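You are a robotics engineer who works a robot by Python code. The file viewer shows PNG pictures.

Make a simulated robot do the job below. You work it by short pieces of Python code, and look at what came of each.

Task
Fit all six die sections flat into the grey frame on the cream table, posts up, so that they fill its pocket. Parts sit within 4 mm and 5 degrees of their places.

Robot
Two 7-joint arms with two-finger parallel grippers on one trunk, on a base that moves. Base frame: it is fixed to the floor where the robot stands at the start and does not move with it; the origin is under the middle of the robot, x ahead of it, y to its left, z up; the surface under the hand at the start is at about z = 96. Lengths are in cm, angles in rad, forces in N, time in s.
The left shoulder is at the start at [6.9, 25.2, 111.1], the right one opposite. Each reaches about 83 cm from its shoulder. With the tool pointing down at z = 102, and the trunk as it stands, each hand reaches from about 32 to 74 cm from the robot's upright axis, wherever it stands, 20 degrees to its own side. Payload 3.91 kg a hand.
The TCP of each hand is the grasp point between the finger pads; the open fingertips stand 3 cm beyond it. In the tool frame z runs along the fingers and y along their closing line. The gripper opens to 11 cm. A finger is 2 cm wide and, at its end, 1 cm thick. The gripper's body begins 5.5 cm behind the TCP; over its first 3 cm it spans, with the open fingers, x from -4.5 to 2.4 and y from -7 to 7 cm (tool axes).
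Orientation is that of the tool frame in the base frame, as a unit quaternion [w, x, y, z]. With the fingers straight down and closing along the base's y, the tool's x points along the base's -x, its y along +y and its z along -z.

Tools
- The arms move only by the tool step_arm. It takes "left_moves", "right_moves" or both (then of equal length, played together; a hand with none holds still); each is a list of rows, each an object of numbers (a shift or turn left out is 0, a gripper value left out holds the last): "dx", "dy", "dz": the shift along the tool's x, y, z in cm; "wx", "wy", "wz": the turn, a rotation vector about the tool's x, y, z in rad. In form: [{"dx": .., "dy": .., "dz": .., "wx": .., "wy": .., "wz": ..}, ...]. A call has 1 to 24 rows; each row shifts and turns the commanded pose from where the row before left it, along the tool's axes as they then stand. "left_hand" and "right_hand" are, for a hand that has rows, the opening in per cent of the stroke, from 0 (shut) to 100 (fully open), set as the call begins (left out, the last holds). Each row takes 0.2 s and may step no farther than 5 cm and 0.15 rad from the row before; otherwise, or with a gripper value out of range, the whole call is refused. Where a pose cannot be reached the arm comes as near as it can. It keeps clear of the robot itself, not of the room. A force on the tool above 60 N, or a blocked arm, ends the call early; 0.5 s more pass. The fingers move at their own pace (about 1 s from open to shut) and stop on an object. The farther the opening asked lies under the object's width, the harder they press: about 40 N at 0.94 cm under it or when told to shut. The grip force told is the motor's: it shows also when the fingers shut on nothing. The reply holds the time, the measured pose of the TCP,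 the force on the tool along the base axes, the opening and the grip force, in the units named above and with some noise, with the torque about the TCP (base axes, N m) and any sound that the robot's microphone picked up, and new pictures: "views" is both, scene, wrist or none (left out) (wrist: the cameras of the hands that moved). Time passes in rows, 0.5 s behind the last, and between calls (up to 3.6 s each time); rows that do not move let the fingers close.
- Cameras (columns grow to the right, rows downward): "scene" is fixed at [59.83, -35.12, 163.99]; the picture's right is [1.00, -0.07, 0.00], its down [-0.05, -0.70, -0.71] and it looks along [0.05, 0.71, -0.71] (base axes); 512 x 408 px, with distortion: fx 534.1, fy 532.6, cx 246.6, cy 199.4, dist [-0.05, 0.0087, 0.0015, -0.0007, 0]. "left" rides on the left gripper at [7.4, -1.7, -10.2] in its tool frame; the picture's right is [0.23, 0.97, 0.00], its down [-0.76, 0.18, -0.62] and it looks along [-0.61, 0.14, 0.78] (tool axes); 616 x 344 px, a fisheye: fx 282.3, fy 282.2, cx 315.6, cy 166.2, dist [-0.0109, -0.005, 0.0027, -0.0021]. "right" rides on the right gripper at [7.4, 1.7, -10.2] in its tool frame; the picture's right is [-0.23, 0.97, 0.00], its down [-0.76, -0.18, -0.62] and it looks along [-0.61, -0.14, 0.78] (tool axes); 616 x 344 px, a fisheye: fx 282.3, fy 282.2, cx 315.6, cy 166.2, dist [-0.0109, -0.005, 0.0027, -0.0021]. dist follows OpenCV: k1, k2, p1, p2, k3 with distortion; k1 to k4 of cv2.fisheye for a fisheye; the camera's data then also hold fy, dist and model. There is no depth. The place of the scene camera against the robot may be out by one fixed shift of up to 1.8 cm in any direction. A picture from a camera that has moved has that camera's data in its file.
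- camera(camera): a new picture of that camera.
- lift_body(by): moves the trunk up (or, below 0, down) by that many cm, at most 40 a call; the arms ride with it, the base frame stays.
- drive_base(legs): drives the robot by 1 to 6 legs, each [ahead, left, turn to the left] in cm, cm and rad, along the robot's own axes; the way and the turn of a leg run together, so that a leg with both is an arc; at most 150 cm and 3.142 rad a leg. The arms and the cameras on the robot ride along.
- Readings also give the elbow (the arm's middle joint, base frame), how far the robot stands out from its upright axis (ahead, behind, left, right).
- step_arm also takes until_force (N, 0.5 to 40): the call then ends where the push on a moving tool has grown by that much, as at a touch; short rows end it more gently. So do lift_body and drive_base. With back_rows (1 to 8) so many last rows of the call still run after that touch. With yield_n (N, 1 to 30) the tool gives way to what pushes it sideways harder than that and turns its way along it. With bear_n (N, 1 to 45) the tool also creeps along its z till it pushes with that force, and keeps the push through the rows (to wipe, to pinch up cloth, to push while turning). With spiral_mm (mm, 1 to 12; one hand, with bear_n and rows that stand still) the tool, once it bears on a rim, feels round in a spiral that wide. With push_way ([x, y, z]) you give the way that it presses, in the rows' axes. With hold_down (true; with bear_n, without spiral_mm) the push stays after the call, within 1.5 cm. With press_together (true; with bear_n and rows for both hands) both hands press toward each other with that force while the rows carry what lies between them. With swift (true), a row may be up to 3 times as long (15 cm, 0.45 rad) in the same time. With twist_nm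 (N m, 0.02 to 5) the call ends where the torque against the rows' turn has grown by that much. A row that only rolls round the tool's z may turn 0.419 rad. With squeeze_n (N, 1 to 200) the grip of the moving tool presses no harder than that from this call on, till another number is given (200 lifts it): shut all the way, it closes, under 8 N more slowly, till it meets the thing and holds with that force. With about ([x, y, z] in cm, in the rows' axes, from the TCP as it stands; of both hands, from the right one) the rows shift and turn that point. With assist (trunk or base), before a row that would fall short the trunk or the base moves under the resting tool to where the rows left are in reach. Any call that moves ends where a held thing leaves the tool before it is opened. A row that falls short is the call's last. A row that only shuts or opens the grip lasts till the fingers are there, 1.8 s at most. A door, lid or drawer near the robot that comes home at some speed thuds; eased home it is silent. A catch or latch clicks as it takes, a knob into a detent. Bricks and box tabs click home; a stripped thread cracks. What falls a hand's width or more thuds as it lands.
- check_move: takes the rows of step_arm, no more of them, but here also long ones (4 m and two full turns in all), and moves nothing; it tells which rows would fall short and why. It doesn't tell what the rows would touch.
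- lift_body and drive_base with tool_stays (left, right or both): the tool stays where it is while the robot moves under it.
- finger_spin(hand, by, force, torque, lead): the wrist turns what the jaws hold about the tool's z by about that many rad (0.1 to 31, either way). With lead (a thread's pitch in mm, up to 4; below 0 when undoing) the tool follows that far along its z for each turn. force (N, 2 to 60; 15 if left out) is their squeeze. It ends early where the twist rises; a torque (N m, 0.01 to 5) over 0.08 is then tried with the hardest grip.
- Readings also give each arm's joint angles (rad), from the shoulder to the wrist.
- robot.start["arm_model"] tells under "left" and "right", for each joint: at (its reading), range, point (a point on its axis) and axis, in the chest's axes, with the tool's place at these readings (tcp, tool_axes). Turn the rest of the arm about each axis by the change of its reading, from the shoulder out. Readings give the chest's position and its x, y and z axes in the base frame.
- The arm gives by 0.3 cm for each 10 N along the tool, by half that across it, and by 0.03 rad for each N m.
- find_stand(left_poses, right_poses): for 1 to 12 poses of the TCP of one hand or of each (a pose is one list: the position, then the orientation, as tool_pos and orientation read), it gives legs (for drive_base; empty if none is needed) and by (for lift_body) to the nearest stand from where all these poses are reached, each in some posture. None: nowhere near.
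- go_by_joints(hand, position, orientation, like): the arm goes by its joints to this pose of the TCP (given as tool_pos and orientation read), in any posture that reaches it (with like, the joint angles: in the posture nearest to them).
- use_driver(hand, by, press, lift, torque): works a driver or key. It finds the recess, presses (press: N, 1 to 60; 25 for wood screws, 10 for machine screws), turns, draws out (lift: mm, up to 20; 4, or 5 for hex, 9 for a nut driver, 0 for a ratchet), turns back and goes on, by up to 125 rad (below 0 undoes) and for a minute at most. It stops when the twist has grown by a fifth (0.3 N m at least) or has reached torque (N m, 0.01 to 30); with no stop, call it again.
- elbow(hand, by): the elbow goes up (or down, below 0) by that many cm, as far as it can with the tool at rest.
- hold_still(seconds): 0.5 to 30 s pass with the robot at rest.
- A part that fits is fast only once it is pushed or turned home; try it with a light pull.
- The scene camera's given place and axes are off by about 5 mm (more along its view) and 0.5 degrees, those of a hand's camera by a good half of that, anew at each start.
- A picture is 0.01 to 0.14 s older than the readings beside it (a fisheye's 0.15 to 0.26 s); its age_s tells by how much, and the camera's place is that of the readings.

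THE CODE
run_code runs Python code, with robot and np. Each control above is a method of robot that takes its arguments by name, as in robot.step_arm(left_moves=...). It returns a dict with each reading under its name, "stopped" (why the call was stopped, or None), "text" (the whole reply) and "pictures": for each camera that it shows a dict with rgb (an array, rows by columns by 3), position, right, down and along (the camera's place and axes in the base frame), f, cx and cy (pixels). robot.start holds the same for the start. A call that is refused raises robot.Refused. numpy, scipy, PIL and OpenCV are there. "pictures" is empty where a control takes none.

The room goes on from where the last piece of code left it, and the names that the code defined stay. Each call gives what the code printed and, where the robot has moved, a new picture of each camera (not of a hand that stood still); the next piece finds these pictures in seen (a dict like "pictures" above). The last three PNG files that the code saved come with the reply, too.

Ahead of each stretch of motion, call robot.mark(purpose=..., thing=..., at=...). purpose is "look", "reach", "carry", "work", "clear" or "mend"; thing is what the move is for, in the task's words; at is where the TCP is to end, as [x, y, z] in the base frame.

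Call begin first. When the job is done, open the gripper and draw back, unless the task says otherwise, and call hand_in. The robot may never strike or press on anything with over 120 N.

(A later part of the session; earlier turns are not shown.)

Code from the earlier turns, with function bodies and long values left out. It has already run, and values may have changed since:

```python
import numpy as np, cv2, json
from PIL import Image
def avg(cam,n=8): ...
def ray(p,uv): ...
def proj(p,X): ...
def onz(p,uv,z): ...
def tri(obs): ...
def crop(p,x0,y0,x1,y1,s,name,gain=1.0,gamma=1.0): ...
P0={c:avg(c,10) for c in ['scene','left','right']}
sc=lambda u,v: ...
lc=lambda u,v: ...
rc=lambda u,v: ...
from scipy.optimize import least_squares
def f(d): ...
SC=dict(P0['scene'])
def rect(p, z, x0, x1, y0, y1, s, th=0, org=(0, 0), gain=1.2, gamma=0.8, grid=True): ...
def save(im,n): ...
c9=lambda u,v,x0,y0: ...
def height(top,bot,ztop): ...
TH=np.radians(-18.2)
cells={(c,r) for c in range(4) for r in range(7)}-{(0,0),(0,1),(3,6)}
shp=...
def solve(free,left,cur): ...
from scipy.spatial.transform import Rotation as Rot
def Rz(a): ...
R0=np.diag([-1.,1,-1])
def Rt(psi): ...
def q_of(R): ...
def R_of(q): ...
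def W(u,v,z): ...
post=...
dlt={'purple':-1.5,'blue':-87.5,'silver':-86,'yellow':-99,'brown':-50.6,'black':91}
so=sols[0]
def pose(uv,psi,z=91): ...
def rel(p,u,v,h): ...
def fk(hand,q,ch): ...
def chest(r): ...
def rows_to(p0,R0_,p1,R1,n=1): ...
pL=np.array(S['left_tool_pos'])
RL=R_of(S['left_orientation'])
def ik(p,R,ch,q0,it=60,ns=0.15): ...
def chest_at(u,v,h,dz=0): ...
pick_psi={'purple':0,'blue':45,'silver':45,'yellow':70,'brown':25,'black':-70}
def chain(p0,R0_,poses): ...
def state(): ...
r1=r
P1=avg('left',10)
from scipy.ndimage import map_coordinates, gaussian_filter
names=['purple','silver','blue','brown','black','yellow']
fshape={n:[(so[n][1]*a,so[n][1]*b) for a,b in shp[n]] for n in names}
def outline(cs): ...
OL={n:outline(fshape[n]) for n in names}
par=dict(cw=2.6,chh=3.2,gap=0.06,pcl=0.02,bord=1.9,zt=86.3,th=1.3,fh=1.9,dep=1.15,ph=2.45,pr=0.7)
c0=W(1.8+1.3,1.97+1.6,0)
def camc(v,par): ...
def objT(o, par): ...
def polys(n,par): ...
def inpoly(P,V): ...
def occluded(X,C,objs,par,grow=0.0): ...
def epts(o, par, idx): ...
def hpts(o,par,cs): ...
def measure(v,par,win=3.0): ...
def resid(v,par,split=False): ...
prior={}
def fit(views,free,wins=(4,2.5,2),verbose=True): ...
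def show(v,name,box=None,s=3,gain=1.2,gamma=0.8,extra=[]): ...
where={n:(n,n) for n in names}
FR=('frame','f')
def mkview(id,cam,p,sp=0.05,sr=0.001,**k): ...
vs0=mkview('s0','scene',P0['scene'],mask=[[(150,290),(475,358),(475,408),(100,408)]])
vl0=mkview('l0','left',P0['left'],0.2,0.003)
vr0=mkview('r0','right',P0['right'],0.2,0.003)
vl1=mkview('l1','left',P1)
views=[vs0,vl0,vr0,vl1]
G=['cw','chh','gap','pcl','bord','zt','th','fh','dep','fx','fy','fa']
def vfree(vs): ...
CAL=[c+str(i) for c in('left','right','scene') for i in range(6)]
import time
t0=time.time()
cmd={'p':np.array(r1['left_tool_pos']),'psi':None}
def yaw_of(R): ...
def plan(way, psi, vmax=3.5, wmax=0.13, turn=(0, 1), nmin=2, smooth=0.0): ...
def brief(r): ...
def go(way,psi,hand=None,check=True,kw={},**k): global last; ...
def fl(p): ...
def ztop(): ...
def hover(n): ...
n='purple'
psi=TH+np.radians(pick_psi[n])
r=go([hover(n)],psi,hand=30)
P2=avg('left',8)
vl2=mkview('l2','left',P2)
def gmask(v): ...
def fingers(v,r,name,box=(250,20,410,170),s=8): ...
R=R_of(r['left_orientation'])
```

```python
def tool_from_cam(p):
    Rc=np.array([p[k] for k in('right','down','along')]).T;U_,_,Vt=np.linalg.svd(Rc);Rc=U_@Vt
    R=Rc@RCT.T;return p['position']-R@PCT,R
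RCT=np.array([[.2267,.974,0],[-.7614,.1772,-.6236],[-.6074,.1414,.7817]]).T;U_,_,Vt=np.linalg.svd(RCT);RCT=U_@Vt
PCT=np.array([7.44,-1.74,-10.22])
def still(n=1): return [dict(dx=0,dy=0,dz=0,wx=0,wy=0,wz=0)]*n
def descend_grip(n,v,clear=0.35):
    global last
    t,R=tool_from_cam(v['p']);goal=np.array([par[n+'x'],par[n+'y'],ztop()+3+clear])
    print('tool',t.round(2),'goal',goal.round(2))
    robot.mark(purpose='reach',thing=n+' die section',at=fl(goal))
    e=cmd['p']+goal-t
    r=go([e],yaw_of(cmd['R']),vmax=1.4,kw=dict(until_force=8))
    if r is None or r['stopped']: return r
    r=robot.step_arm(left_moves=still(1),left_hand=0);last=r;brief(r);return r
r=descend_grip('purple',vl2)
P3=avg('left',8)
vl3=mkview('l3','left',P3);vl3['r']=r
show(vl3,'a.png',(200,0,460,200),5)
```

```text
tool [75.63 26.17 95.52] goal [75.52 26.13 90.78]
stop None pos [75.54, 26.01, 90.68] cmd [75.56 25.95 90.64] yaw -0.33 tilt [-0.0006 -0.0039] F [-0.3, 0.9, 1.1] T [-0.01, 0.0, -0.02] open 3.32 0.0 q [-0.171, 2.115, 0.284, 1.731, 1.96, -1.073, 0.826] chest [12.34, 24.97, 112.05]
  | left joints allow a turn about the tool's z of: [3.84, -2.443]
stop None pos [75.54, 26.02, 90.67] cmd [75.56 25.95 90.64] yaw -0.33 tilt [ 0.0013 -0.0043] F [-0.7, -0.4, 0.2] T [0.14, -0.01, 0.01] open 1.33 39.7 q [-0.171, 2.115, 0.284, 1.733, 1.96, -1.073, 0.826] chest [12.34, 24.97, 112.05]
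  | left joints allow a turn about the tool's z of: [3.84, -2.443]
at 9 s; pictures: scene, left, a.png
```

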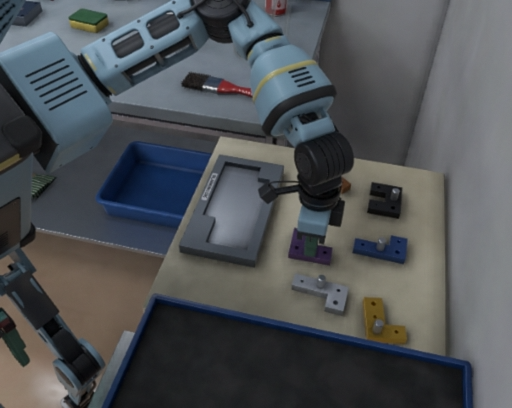

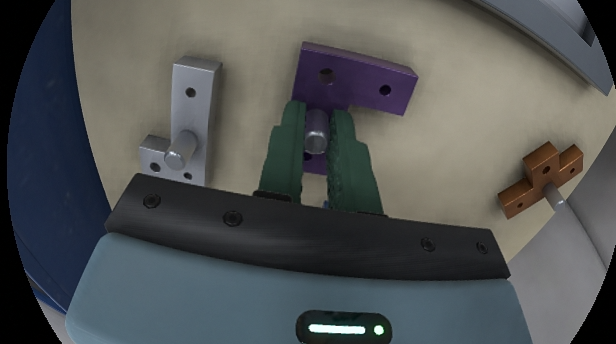

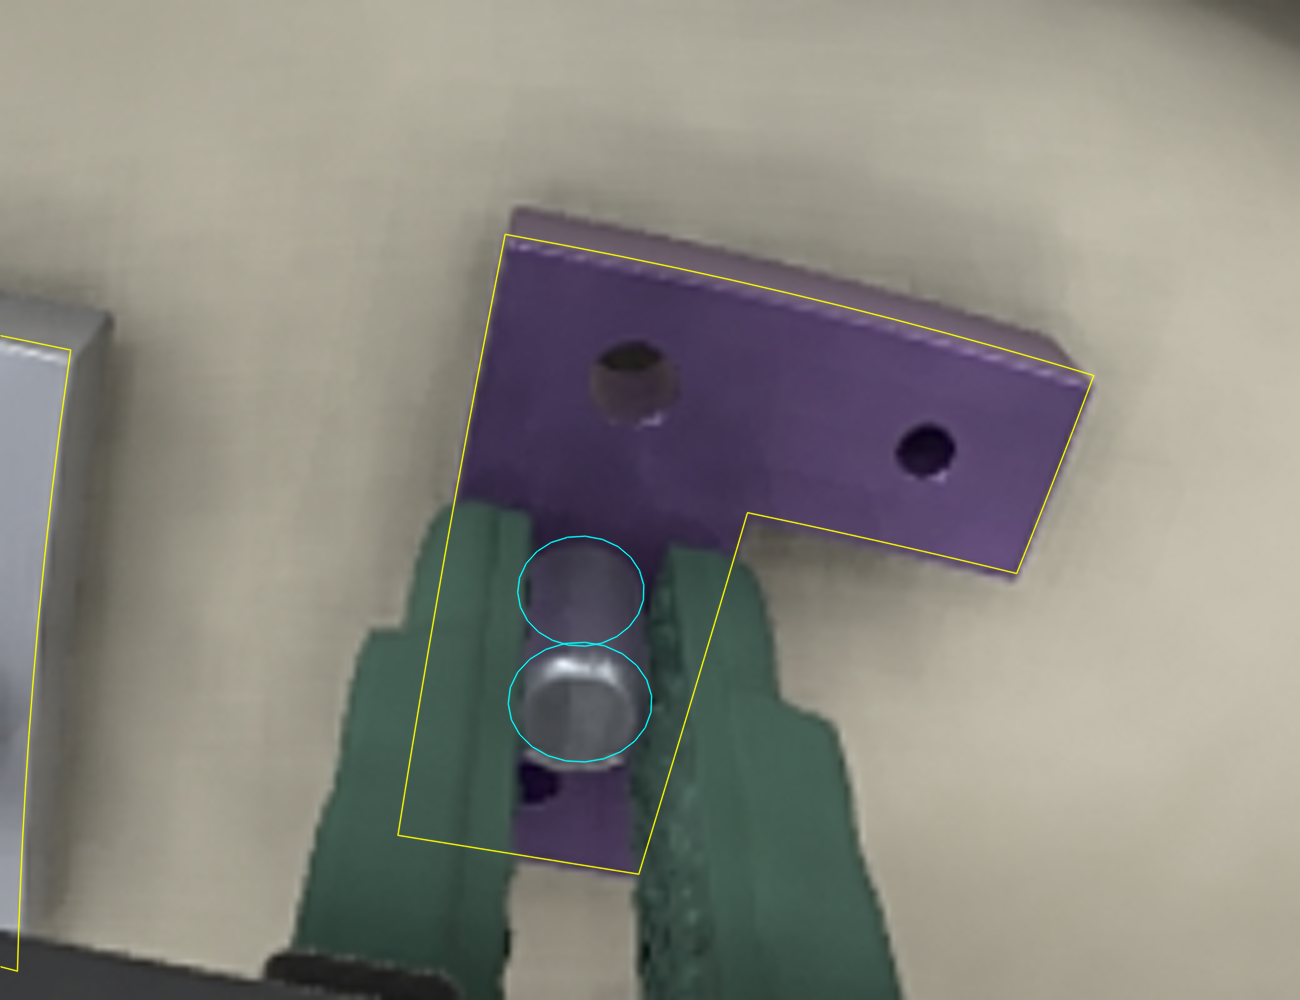

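```python
par['ph']=2.35
def place_of(n):
    o=so[n][0];return (np.array([par['fx'],par['fy'],0])+Rz(par['fa'])@[o[0]*par['cw'],o[1]*par['chh'],0])[:2]
def newkey(k,x,y,a,z=None):
    par.update({k+'x':float(x),k+'y':float(y),k+'a':float(a)})
    if z is not None:
        par.update({k+'z':float(z),k+'r':0.,k+'p':0.});prior[k+'r']=(0,0.01);prior[k+'p']=(0,0.01);prior[k+'z']=(float(z),0.06)
def tool_fit(v):
    t,R=tool_from_cam(v['p']);e=np.array([par[v['id']+'_'+str(i)] for i in range(6)])
    return t+e[:3],Rot.from_rotvec(e[3:]).as_matrix()@R
inh={}
def in_hand(n,v):
    k=n+'_g';newkey(k,par[n+'x'],par[n+'y'],par[n+'a'])
    v['objs']=[o if o[0]!=n else (n,k) for o in v['objs']]
    fit([v],[k+a for a in 'xya']+vfree([v]),wins=(4,2))
    t,R=tool_fit(v);tp,Rp=objT((n,k),par)
    inh[n]=(R.T@(tp-t),R.T@Rp);print('in hand',inh[n][0].round(3),'dyaw',np.degrees(par[k+'a']-yaw_of(R)).round(2),'moved',np.round([par[k+a]-par[n+a] for a in 'xya'],3))
    return par[k+'a']-yaw_of(R)
def carry(n,dy,zc,above=0.65,**k):
    psi=par['fa']-dy
    zt_=par['zt']+par['fh']+above+par['th']
    goal=np.r_[place_of(n),zt_]-Rt(psi)@inh[n][0]
    robot.mark(purpose='carry',thing=n+' die section',at=fl(goal-[0,0,above+par['dep']]))
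    p=cmd['p']
    return go([[p[0],p[1],zc],[goal[0],goal[1],zc],goal],psi,**k)
dy=in_hand('purple',vl3);views.append(vl3)
r=carry('purple',dy,95.5,vmax=2.8,turn=(0.2,0.8))
def look_held(n,r,id):
    v=mkview(id,'left',avg('left',8));v['r']=r
    t,R=tool_from_cam(v['p']);tp=t+R@inh[n][0];Rp=R@inh[n][1];k=n+'_'+id+'h'
    newkey(k,tp[0],tp[1],np.arctan2(Rp[1,0],Rp[0,0]),tp[2])
    v['objs']=[o if o[0]!=n else (n,k) for o in v['objs']];v['k']=k
    return v
vl4=look_held('purple',r,'l4')
show(vl4,'a.png',s=2)
```

```text
purple_gx=75.492(0.012) purple_gy=26.074(0.013) purple_ga=-0.299(0.003)
med res px [('l3', 0.13, 331)]
in hand [0.144 0.006 3.313] dyaw 1.29 moved [-0.029 -0.06  -0.008]
stop None pos [60.73, 29.09, 93.5] cmd [60.76 29.08 93.47] yaw -1.72 tilt [ 0.0016 -0.0023] F [0.4, -0.6, -4.4] T [0.0, 0.0, 0.0] open 1.32 39.7 q [0.33, 2.002, 0.01, 2.321, 1.775, -1.154, 1.223] chest [12.37, 24.99, 112.09]
  | left joints allow a turn about the tool's z of: [4.189, -2.094]
at 11 s; pictures: scene, left, a.png
```

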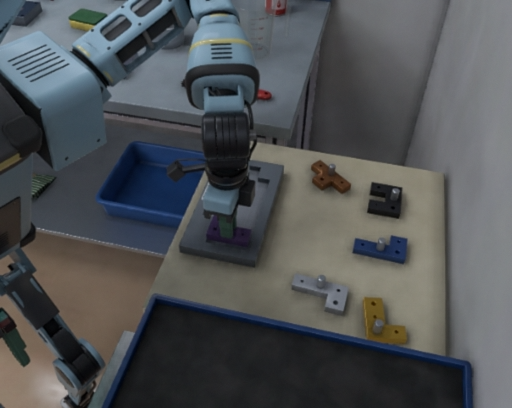

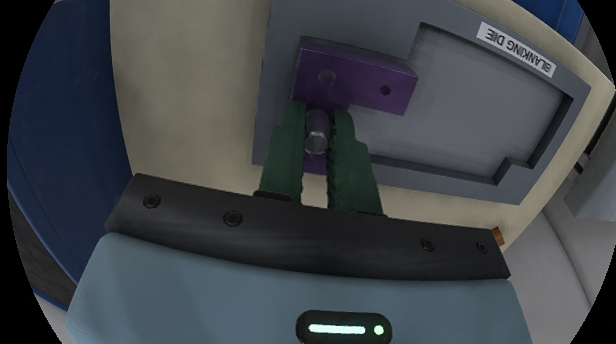

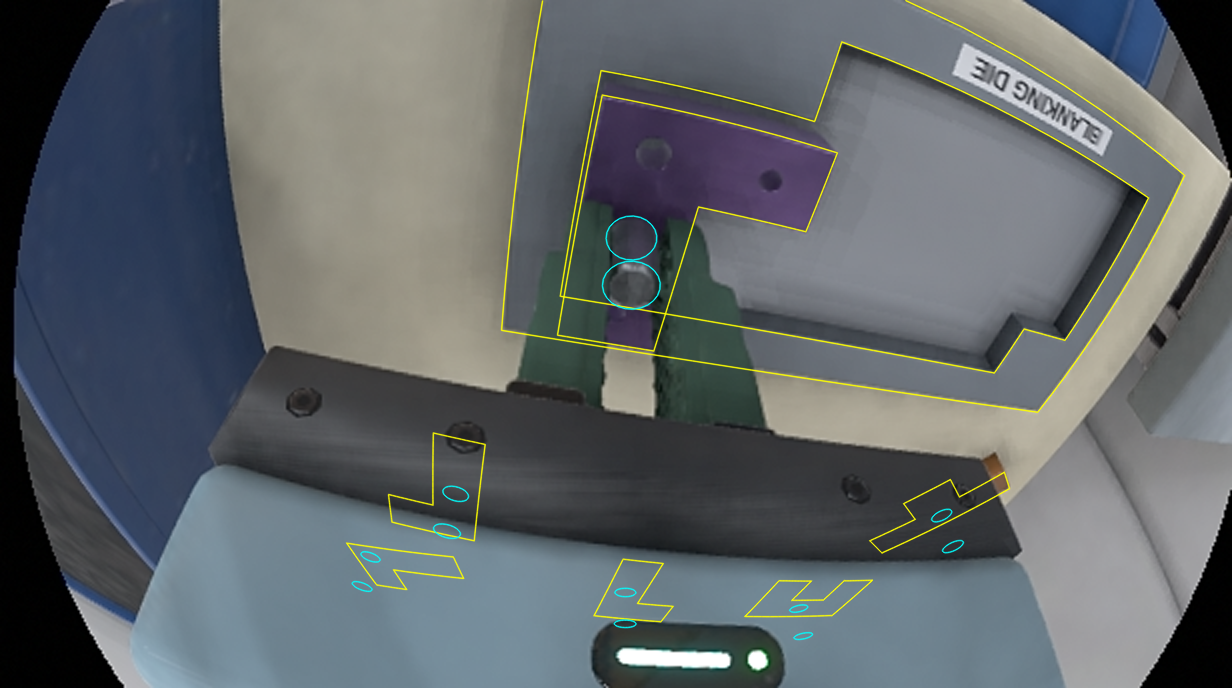

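```python
views.append(vl4)
extra=['purple_g'+a for a in 'xya']+[vl4['k']+a for a in 'xyazrp']
t0=time.time()
fit(views,G+[n+a for n in names for a in 'xya']+extra+CAL+vfree(views),wins=(3,2),verbose=1)
print(time.time()-t0)
def offset(n,k):
    d=np.array([par[k+'x'],par[k+'y']])-place_of(n)
    da=(par[k+'a']-par['fa']+np.pi)%(2*np.pi)-np.pi
    print(n,'offset (u,v) mm',(10*Rz(-par['fa'])[:2,:2]@d).round(2),'deg',np.degrees(da).round(2),'top over rim',round(objT((n,k),par)[0][2]-par['zt']-par['fh'],3),'tilt deg',np.degrees([par.get(k+'r',0),par.get(k+'p',0)]).round(2))
    return d,da
offset('purple',vl4['k'])
for v in (vl3,vl4):
    t,R=tool_fit(v);tp,Rp=objT([o for o in v['objs'] if o[0]=='purple'][0],par);print(R.T@(tp-t),Rot.from_matrix(R0.T@R.T@Rp).as_rotvec())
print([round(par['l4_%d'%i],4) for i in range(6)])
show(vl4,'a.png',(230,0,616,220),4,gain=1.6)
```

```text
cw=2.593(0.006) chh=3.200(0.007) gap=0.050(0.004) pcl=0.050(0.008) bord=1.968(0.011) zt=85.823(0.085) th=1.521(0.012) fh=2.083(0.018) dep=1.191(0.010) fx=55.675(0.129) fy=30.785(0.125) fa=-0.320(0.003) purplex=75.493(0.132) purpley=26.167(0.130) purplea=-0.290(0.003) silverx=75.889(0.134) silvery=18.138(0.133) silvera=1.185(0.003) bluex=88.253(0.142) bluey=25.609(0.144) bluea=1.218(0.005) brownx=82.929(0.148) browny=46.169(0.138) browna=0.574(0.004) blackx=94.174(0.153) blacky=38.070(0.151) blacka=-1.897(0.005) yellowx=83.506(0.145) yellowy=8.731(0.148) yellowa=1.429(0.005) purple_gx=75.455(0.132) purple_gy=26.108(0.131) purple_ga=-0.299(0.004) purple_l4hx=60.705(0.136) purple_l4hy=29.185(0.126) purple_l4ha=-0.325(0.009) purple_l4hz=90.144(0.058) purple_l4hr=-0.003(0.008) purple_l4hp=-0.004(0.008) left0=0.046(0.124) left1=-0.070(0.117) left2=-0.160(0.106) left3=-0.002(0.001) left4=0.002(0.002) left5=-0.004(0.002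) right0=0.043(0.203) right1=-0.221(0.203) right2=0.067(0.207) right3=0.003(0.003) right4=-0.000(0.003) right5=-0.001(0.003) scene0=-0.643(0.251) scene1=0.333(0.155) scene2=0.919(0.225) scene3=-0.009(0.001) scene4=-0.000(0.002) scene5=-0.005(0.002)
med res px [('s0', 0.11, 638), ('l0', 0.14, 477), ('r0', 0.1, 319), ('l1', 0.1, 398), ('l2', 0.12, 481), ('l3', 0.13, 334), ('l4', 0.11, 710)]
28.156275987625122
purple offset (u,v) mm [0.92 0.65] deg -0.25 top over rim 2.238 tilt deg [-0.19 -0.25]
[1.94442040e-01 1.56398485e-03 3.39158445e+00] [ 0.00359993 -0.00138751  0.02149804]
[0.16486537 0.02666673 3.36075688] [-0.00230528 -0.00329845  0.02271494]
[np.float64(0.0112), np.float64(-0.0109), np.float64(0.0546), np.float64(-0.0004), np.float64(-0.0006), np.float64(0.0003)]
at 11 s; pictures: a.png
```

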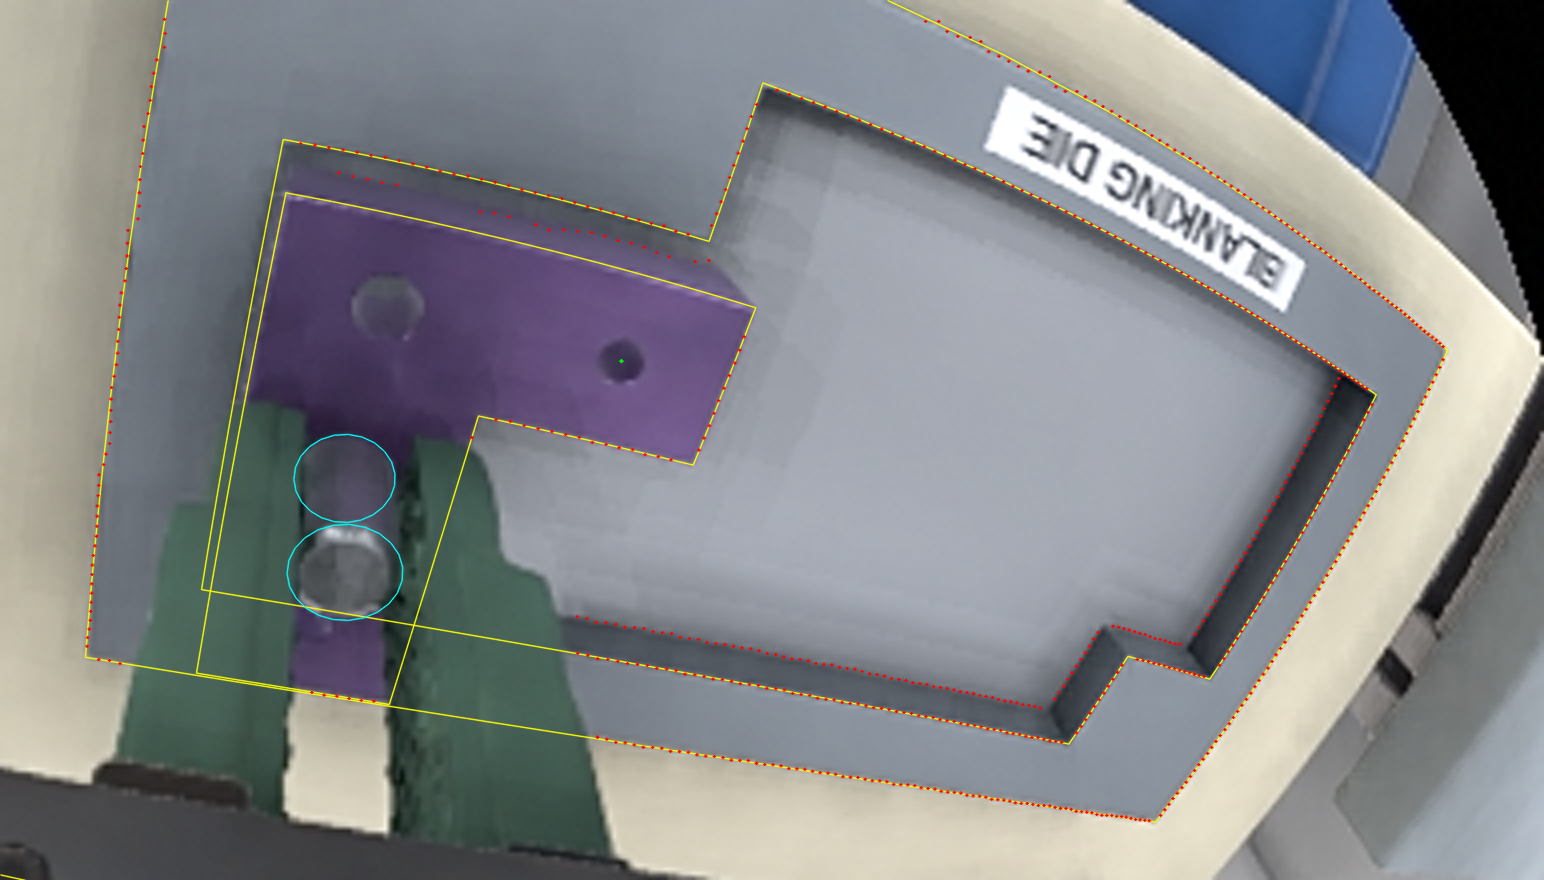

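```python
def tie(n,v):
    # held pose from grasp-time in-hand pose
    vg=[w for w in views if (n,n+'_g') in w['objs']][0]
    t,R=tool_fit(vg);tp,Rp=objT((n,n+'_g'),par);a,b=R.T@(tp-t),R.T@Rp
    t,R=tool_fit(v);tp=t+R@a;Rp=R@b;k=v['k']+'t'
    par.update({k+'x':tp[0],k+'y':tp[1],k+'z':tp[2],k+'a':np.arctan2(Rp[1,0],Rp[0,0]),k+'r':-Rp[1,2],k+'p':Rp[0,2]})
    return k
def assess(n,v):
    k=v['k'];fit([v],[k+a for a in 'xyazrp']+vfree([v]),wins=(3.5,2),verbose=0)
    d1,a1=offset(n,k);kt=tie(n,v);d2,a2=offset(n,kt)
    h=(par[k+'z']+par[kt+'z'])/2-par['th']-par['zt']-par['fh']
    return (d1+d2)/2,(a1+a2)/2,h
def nudge(d,da,dz,n=2,kw={}):
    psi=yaw_of(cmd['R'])-da
    return go([cmd['p']+[-d[0],-d[1],dz]],psi,nmin=n,kw=kw)
d,da,h=assess('purple',vl4);print(d,da,h)
r=nudge(d,da,-(h-0.22))
vl5=look_held('purple',r,'l5');d,da,h=assess('purple',vl5);print(d,da,h)
show(vl5,'a.png',(230,0,616,220),4,gain=1.6)
```

```text
purple offset (u,v) mm [0.91 0.64] deg -0.25 top over rim 2.24 tilt deg [-0.2  -0.29]
purple offset (u,v) mm [0.61 0.41] deg -0.32 top over rim 2.207 tilt deg [ 0.16 -0.26]
[0.08890805 0.02587545] -0.004934307974791219 0.7031449894370096
stop None pos [60.74, 29.12, 92.9] cmd [60.67 29.06 92.98] yaw -1.14 tilt [ 0.0036 -0.0026] F [-0.4, 0.1, -4.0] T [-0.03, -0.02, -0.05] open 1.32 40.0 q [0.312, 2.0, 0.009, 2.327, 1.758, -1.141, 1.243] chest [12.37, 24.98, 112.09]
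  | left joints allow a turn about the tool's z of: [4.189, -2.094]
purple offset (u,v) mm [1.29 0.54] deg 0.18 top over rim 1.717 tilt deg [ 0.1  -0.24]
purple offset (u,v) mm [ 0.43 -0.07] deg 0.1 top over rim 1.801 tilt deg [ 0.11 -0.43]
[ 0.08894978 -0.00447359] 0.0025163089683297724 0.2382952684072306
at 12 s; pictures: scene, left, a.png
```

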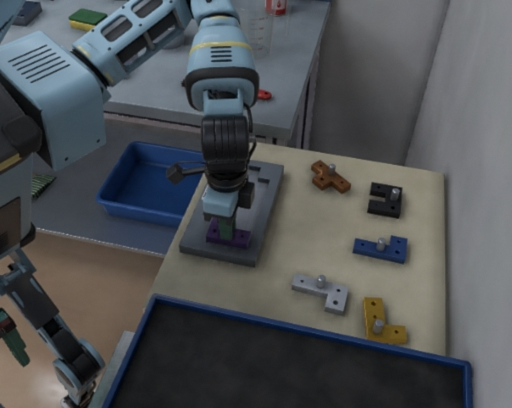

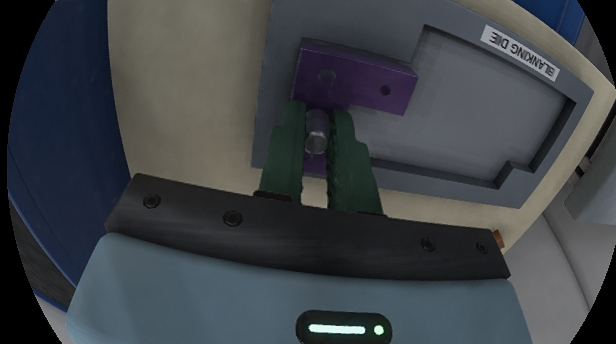

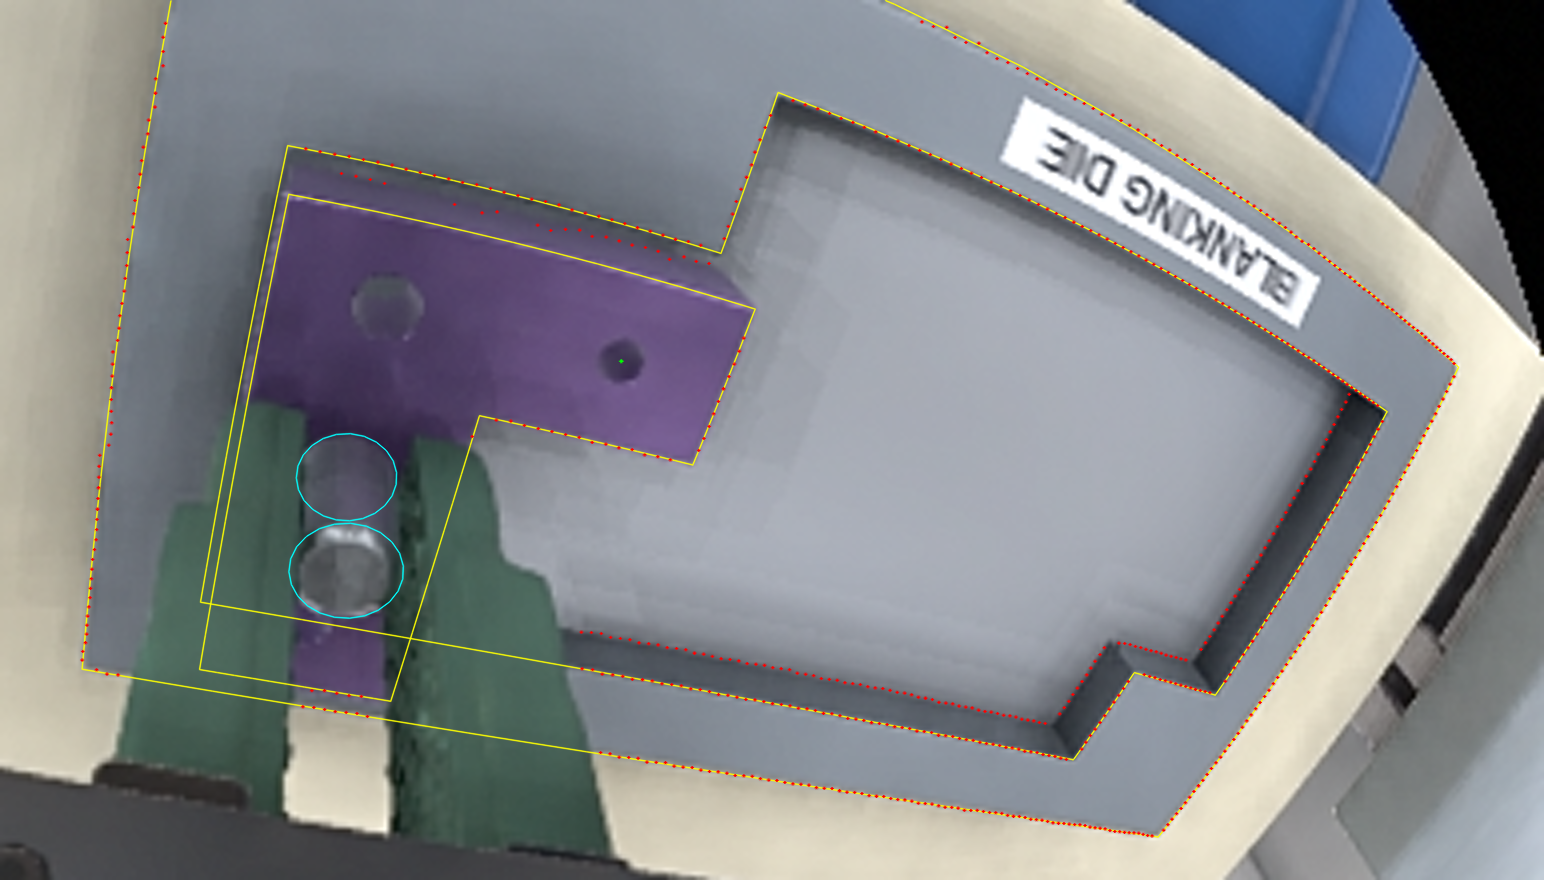

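```python
def assess(n,v):
    k=v['k'];fit([v],[k+a for a in 'xyazrp']+vfree([v]),wins=(3.5,2),verbose=0)
    d1,a1=offset(n,k);kt=tie(n,v);d2,a2=offset(n,kt)
    # slip check: edge residuals with the tied pose
    q=dict(par);q.update({k+a:par[kt+a] for a in 'xyazrp'})
    rs=resid(v,q,True);ob=[e[0] for e in v['E']]+[h_[0] for h_ in v['H']]
    print('tied residual px',[(o[1],round(float(np.median(np.abs(x)))*0.6,2),len(x)) for o,x in zip(ob,rs)])
    return d2,a2,par[kt+'z']-par['th']-par['zt']-par['fh']
def insert(n,d,da,h):
    global last
    p=cmd['p']+[-d[0],-d[1],0];psi=yaw_of(cmd['R'])-da;R1=Rt(psi)
    tot=h+par['dep']+0.15;z0=cmd['p'][2]
    p1=p-[0,0,min(0.12,h/2)];p2=p-[0,0,tot]
    rows=rows_to(cmd['p'],cmd['R'],p1,R1)+rows_to(p1,R1,p2,R1,int(np.ceil((p1[2]-p2[2])/0.25)))
    r=robot.step_arm(left_moves=rows,until_force=8);last=r
    if r['stopped']: cmd['p']=np.array(r['left_tool_pos']);cmd['R']=R_of(r['left_orientation'])
    else: cmd['p'],cmd['R']=p2,R1
    brief(r);print('went down',round(z0-r['left_tool_pos'][2],2),'of',round(h+par['dep'],2));return r
d,da,h=assess('purple',vl5)
r=insert('purple',d,da,h)
vl6=look_held('purple',r,'l6');d,da,h=assess('purple',vl6);print(d,da,h,'floor at',-par['dep'])
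show(vl6,'a.png',(230,0,616,220),4,gain=1.6)
```

```text
purple offset (u,v) mm [1.26 0.51] deg 0.15 top over rim 1.719 tilt deg [ 0.1  -0.24]
purple offset (u,v) mm [ 0.44 -0.07] deg 0.11 top over rim 1.798 tilt deg [ 0.11 -0.44]
tied residual px [('f', 0.1, 664), ('purple_l5h', 0.4, 50), ('purple_l5h', 1.07, 2)]
stop stopped in row 7 (left hand): the force on the tool changed by as much as was asked; the commanded pose now lies on the row's line, as far along as the tool got pos [60.72, 28.99, 91.75] cmd [60.72 28.99 91.75] yaw -1.14 tilt [ 0.0036 -0.0026] F [0.8, -0.5, -1.6] T [-0.02, -0.01, -0.03] open 1.32 39.8 q [0.267, 1.995, 0.012, 2.325, 1.723, -1.115, 1.257] chest [12.35, 24.98, 112.09]
  | left joints allow a turn about the tool's z of: [4.189, -1.92]
  | stopped in row 7 (left hand): the force on the tool changed by as much as was asked; the commanded pose now lies on the row's line, as far along as the tool got
went down 1.23 of 1.47
purple offset (u,v) mm [-0.29 -0.28] deg -0.77 top over rim 0.431 tilt deg [-0.23 -0.06]
purple offset (u,v) mm [0.04 0.03] deg 0.16 top over rim 0.38 tilt deg [ 0.04 -0.27]
tied residual px [('f', 0.11, 633), ('purple_l6h', 0.23, 30), ('purple_l6h', 0.78, 4)]
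[0.004823   0.00143685] 0.00285679037368336 -1.140862248692284 floor at -1.1906958943453914
at 14 s; pictures: scene, left, a.png
```

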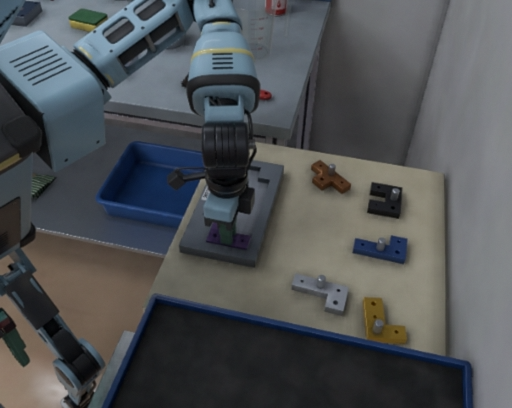

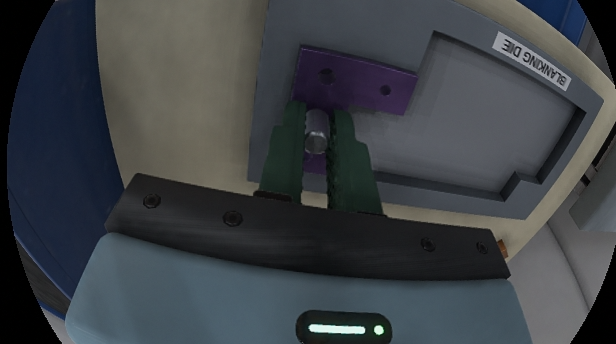

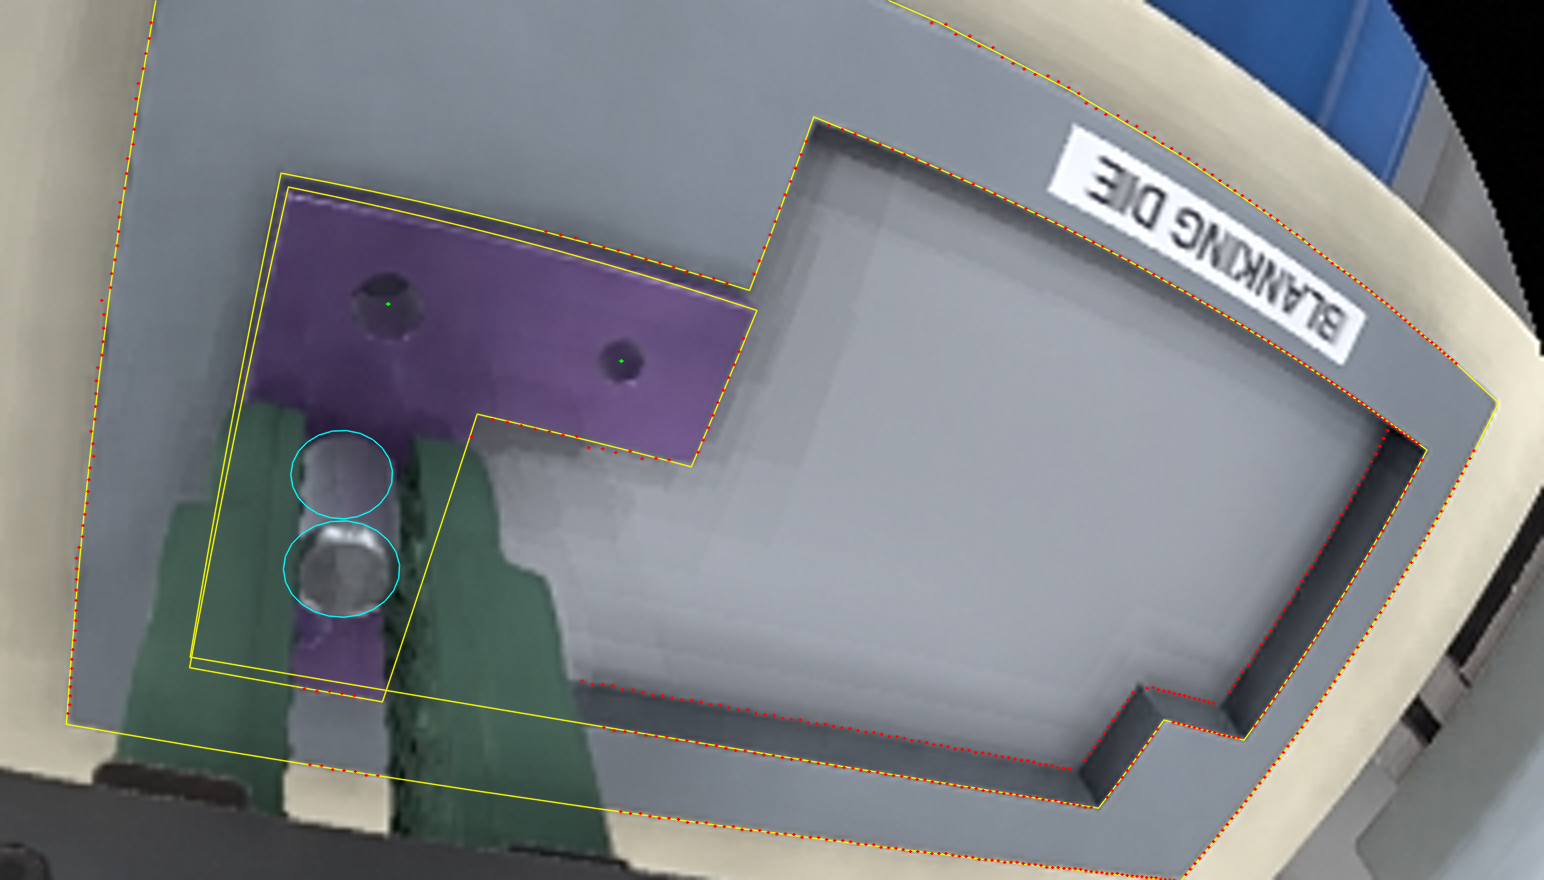

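```python
pick_psi.update(silver=75,blue=75,yellow=75,brown=48,black=-60)
def release(n):
    global last
    robot.mark(purpose='clear',thing=n+' die section',at=fl(cmd['p']))
    r=robot.step_arm(left_moves=still(1),left_hand=28);last=r;brief(r)
    k=n+'_in';newkey(k,*place_of(n),par['fa']);where[n]=(n,k);return r
def reach(n,zc=96.0,**k):
    h=hover(n);p=cmd['p'];robot.mark(purpose='reach',thing=n+' die section',at=fl(h))
    return go([[p[0],p[1],zc],h],TH+np.radians(pick_psi[n]),turn=(0.18,1),**k)
r=release('purple')
vl7=mkview('l7','left',avg('left',6));fit([vl7],['purple_in'+a for a in 'xya']+vfree([vl7]),wins=(3,2),verbose=0);offset('purple','purple_in')
assert r['left_opening']>2.6
r=reach('silver',vmax=3)
vl8=mkview('l8','left',avg('left',8));vl8['r']=r
vs1=mkview('s1','scene',avg('scene',6))
show(vl8,'a.png',s=2);show(vs1,'b.png',(170,145,420,355),5)
```

```text
stop None pos [60.73, 28.99, 91.75] cmd [60.72 28.99 91.75] yaw -1.14 tilt [ 0.002  -0.0003] F [0.7, 1.1, -0.3] T [-0.03, -0.01, 0.0] open 3.05 0.1 q [0.267, 1.995, 0.012, 2.325, 1.723, -1.115, 1.257] chest [12.34, 24.98, 112.09]
  | left joints allow a turn about the tool's z of: [4.189, -1.92]
purple offset (u,v) mm [0.63 0.54] deg 0.34 top over rim 0.33 tilt deg [0. 0.]
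stop None pos [75.78, 18.11, 95.24] cmd [75.89 18.14 95.34] yaw 74.66 tilt [-0.0073  0.0052] F [-0.5, 0.7, 0.1] T [0.0, 0.0, 0.0] open 3.05 0.0 q [-0.272, 2.354, 0.394, 1.567, 2.176, -1.11, 2.11] chest [12.4, 25.0, 112.31]
  | left joints allow a turn about the tool's z of: [5.236, -1.047]
at 18 s; pictures: scene, left, a.png, b.png
```

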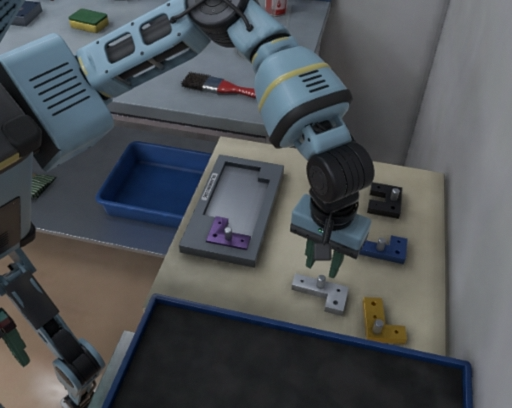

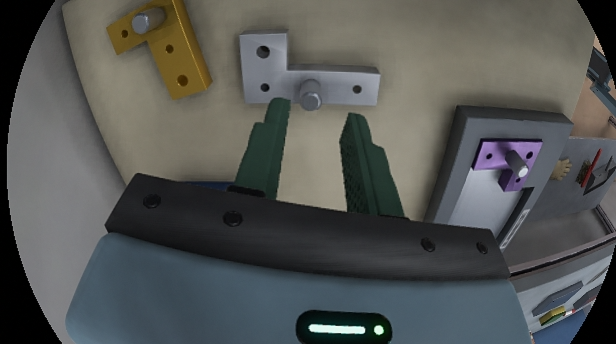

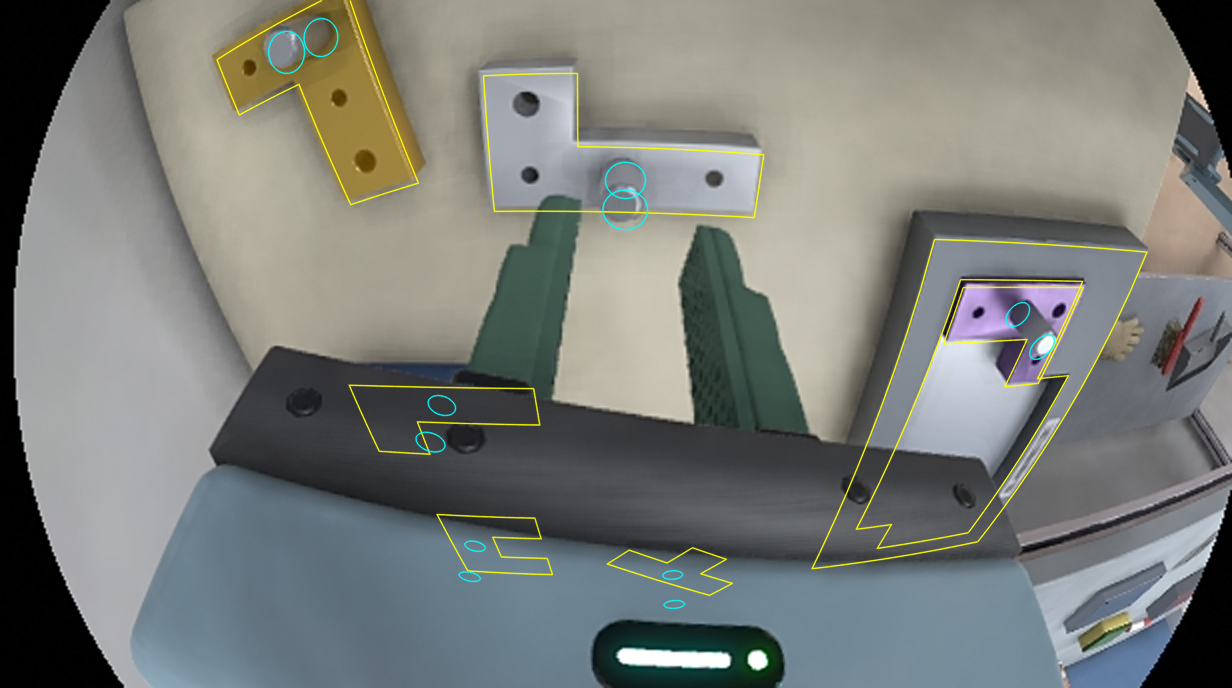

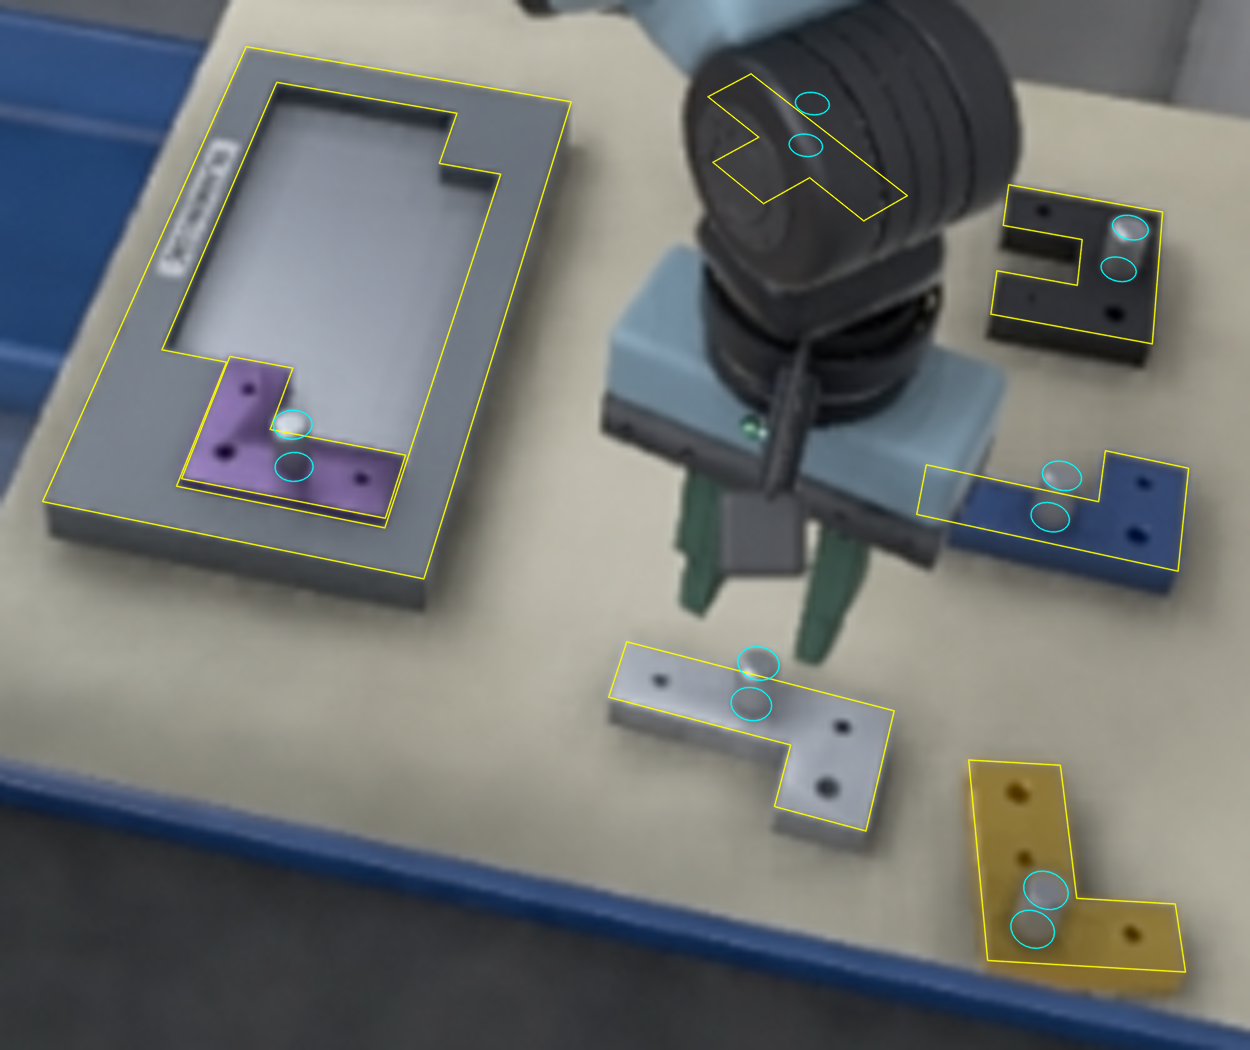

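```python
vs1['skip']=['brown','blue','black'];vs1['mask']=[[(150,290),(475,358),(475,408),(100,408)]]
views+= [vl7,vl8,vs1]
def allfree(vs):
    ks=[]
    for v in vs:
        for o in v['objs']:
            if o[0]=='frame':continue
            for a in 'xyazrp':
                if o[1]+a in par and o[1]+a not in ks: ks.append(o[1]+a)
    return ks
def gfit(vs,wins=(3.5,2)):
    t0=time.time();fit(vs,G+allfree(vs)+CAL+vfree(vs),wins=wins,verbose=1);print('t',round(time.time()-t0))
    for v in vs:
        if v['cam']=='left':print(v['id'],np.round([par[v['id']+'_%d'%i] for i in range(6)],4))
gfit(views)
offset('purple','purple_in')
show(vl8,'a.png',(100,0,600,250),3)
```

```text
cw=2.595(0.005) chh=3.201(0.006) gap=0.049(0.003) pcl=0.048(0.006) bord=1.965(0.008) zt=85.777(0.083) th=1.542(0.009) fh=2.148(0.012) dep=1.180(0.006) fx=55.816(0.056) fy=30.701(0.062) fa=-0.321(0.002) purplex=75.646(0.044) purpley=26.064(0.044) purplea=-0.292(0.003) silverx=76.028(0.048) silvery=18.019(0.047) silvera=1.185(0.003) bluex=88.440(0.053) bluey=25.493(0.055) bluea=1.218(0.005) brownx=83.135(0.065) browny=46.114(0.058) browna=0.573(0.003) blackx=94.396(0.064) blacky=37.977(0.067) blacka=-1.899(0.005) yellowx=83.658(0.064) yellowy=8.616(0.059) yellowa=1.427(0.003) purple_gx=75.602(0.045) purple_gy=25.995(0.046) purple_ga=-0.300(0.004) purple_l4hx=60.857(0.067) purple_l4hy=29.098(0.058) purple_l4ha=-0.325(0.009) purple_l4hz=90.142(0.058) purple_l4hr=-0.003(0.008) purple_l4hp=-0.005(0.008) purple_inx=60.779(0.051) purple_iny=29.095(0.055) purple_ina=-0.315(0.004) left0=-0.047(0.057) left1=0.043(0.064) left2=-0.055(0.080) left3=-0.003(0.001) left4=0.003(0.002) left5=-0.002(0.002) right0=-0.056(0.190) right1=-0.103(0.193) right2=0.079(0.203) right3=0.004(0.003) right4=-0.001(0.003) right5=-0.001(0.003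) scene0=-0.632(0.191) scene1=0.352(0.120) scene2=0.717(0.185) scene3=-0.010(0.001) scene4=0.001(0.002) scene5=-0.004(0.002)
med res px [('s0', 0.11, 637), ('l0', 0.17, 482), ('r0', 0.13, 320), ('l1', 0.1, 398), ('l2', 0.13, 482), ('l3', 0.12, 342), ('l4', 0.1, 711), ('l7', 0.09, 675), ('l8', 0.15, 768), ('s1', 0.11, 436)]
t 63
l0 [ 0.0091  0.0083  0.0798 -0.0008  0.0005  0.0001]
l1 [ 0.0169  0.0377  0.0386  0.0004 -0.0009  0.0015]
l2 [ 0.0024 -0.0041  0.0049 -0.0005  0.001  -0.0003]
l3 [-0.0555 -0.0258 -0.0545 -0.0003  0.0011 -0.0002]
l4 [ 0.005   0.0067  0.0714 -0.0011 -0.0003  0.0011]
l7 [ 0.038  -0.0283  0.0332  0.0007 -0.0007 -0.0018]
l8 [-0.0051  0.0141 -0.0963  0.0007  0.0003 -0.0002]
purple offset (u,v) mm [0.26 0.41] deg 0.35 top over rim 0.361 tilt deg [0. 0.]
at 18 s; pictures: a.png
```

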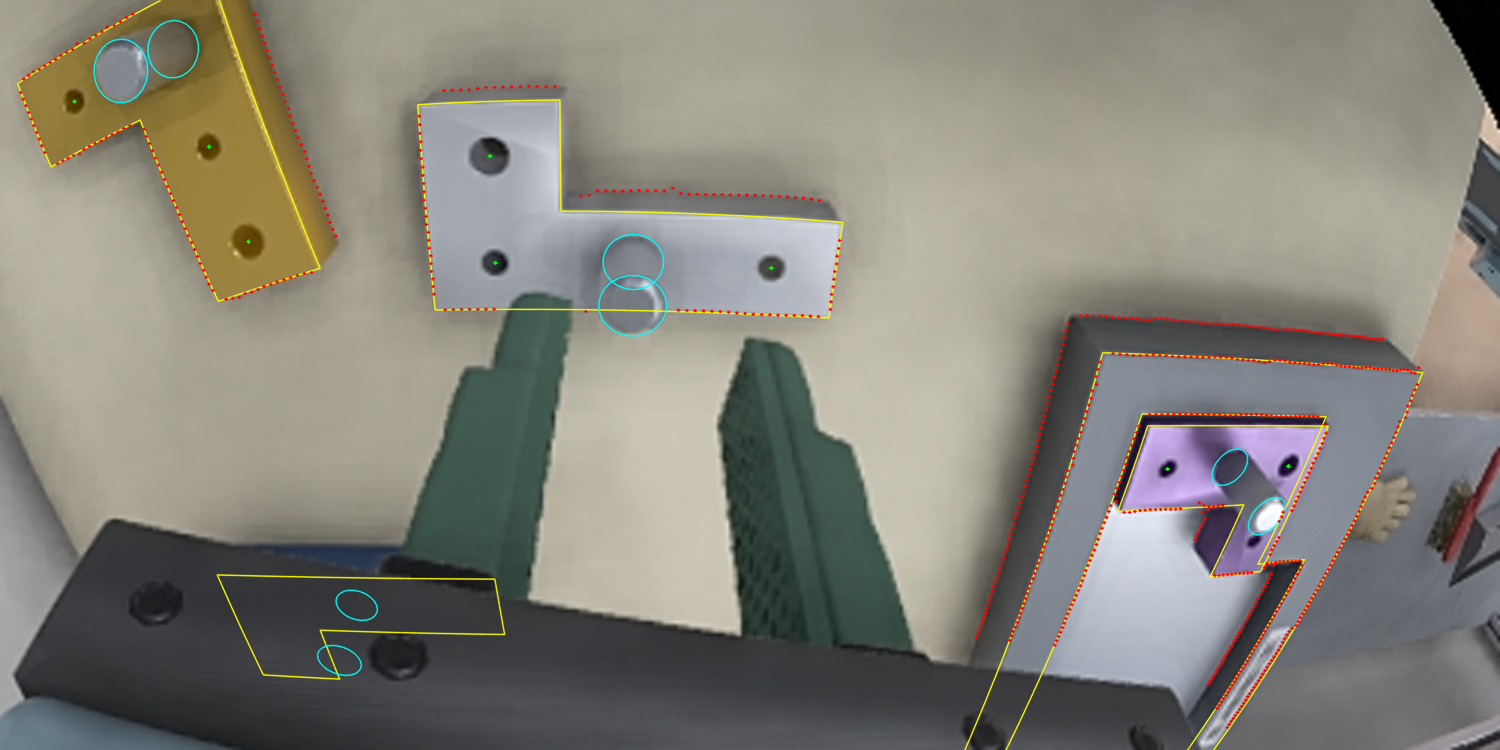

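```python
def descend_grip(n,v,clear=0.33):
    global last
    t,R=tool_fit(v);t=(t+tool_from_cam(v['p'])[0])/2
    goal=np.array([par[n+'x'],par[n+'y'],ztop()+3+clear]);goal[:2]-=R[:2,2]*2
    print('tool',t.round(2),'goal',goal.round(2))
    robot.mark(purpose='reach',thing=n+' die section',at=fl(goal))
    e=cmd['p']+goal-t
    r=go([e],yaw_of(cmd['R']),vmax=1.4,kw=dict(until_force=8))
    if r is None or r['stopped']: return r
    r=robot.step_arm(left_moves=still(1),left_hand=0);last=r;brief(r);return r
def grip(n,vh,id):
    r=descend_grip(n,vh)
    v=mkview(id,'left',avg('left',8));v['r']=r
    dy=in_hand(n,v);views.append(v);return v,dy
vl9,dy=grip('silver',vl8,'l9')
show(vl9,'a.png',(100,0,616,250),3)
```

```text
tool [75.77 18.14 95.27] goal [76.04 18.01 90.65]
stop None pos [75.92, 17.96, 90.59] cmd [76.16 18.01 90.72] yaw 75.02 tilt [-0.0064  0.0034] F [-1.7, 2.1, 3.4] T [0.01, -0.01, -0.02] open 2.98 0.0 q [-0.377, 2.361, 0.393, 1.553, 2.152, -1.016, 2.124] chest [12.37, 24.98, 112.31]
  | left joints allow a turn about the tool's z of: [5.236, -1.047]
stop None pos [75.9, 17.94, 90.6] cmd [76.16 18.01 90.72] yaw 75.02 tilt [-0.0019  0.0035] F [-0.7, 0.6, 2.5] T [-0.06, -0.15, 0.03] open 1.32 39.8 q [-0.375, 2.361, 0.391, 1.557, 2.149, -1.011, 2.128] chest [12.36, 24.99, 112.31]
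  | left joints allow a turn about the tool's z of: [5.236, -1.047]
silver_gx=76.104(0.008) silver_gy=17.966(0.008) silver_ga=1.172(0.002)
med res px [('l9', 0.15, 696)]
in hand [-0.009 -0.038  3.335] dyaw 10.37 moved [ 0.077 -0.053 -0.014]
at 21 s; pictures: scene, left, a.png
```

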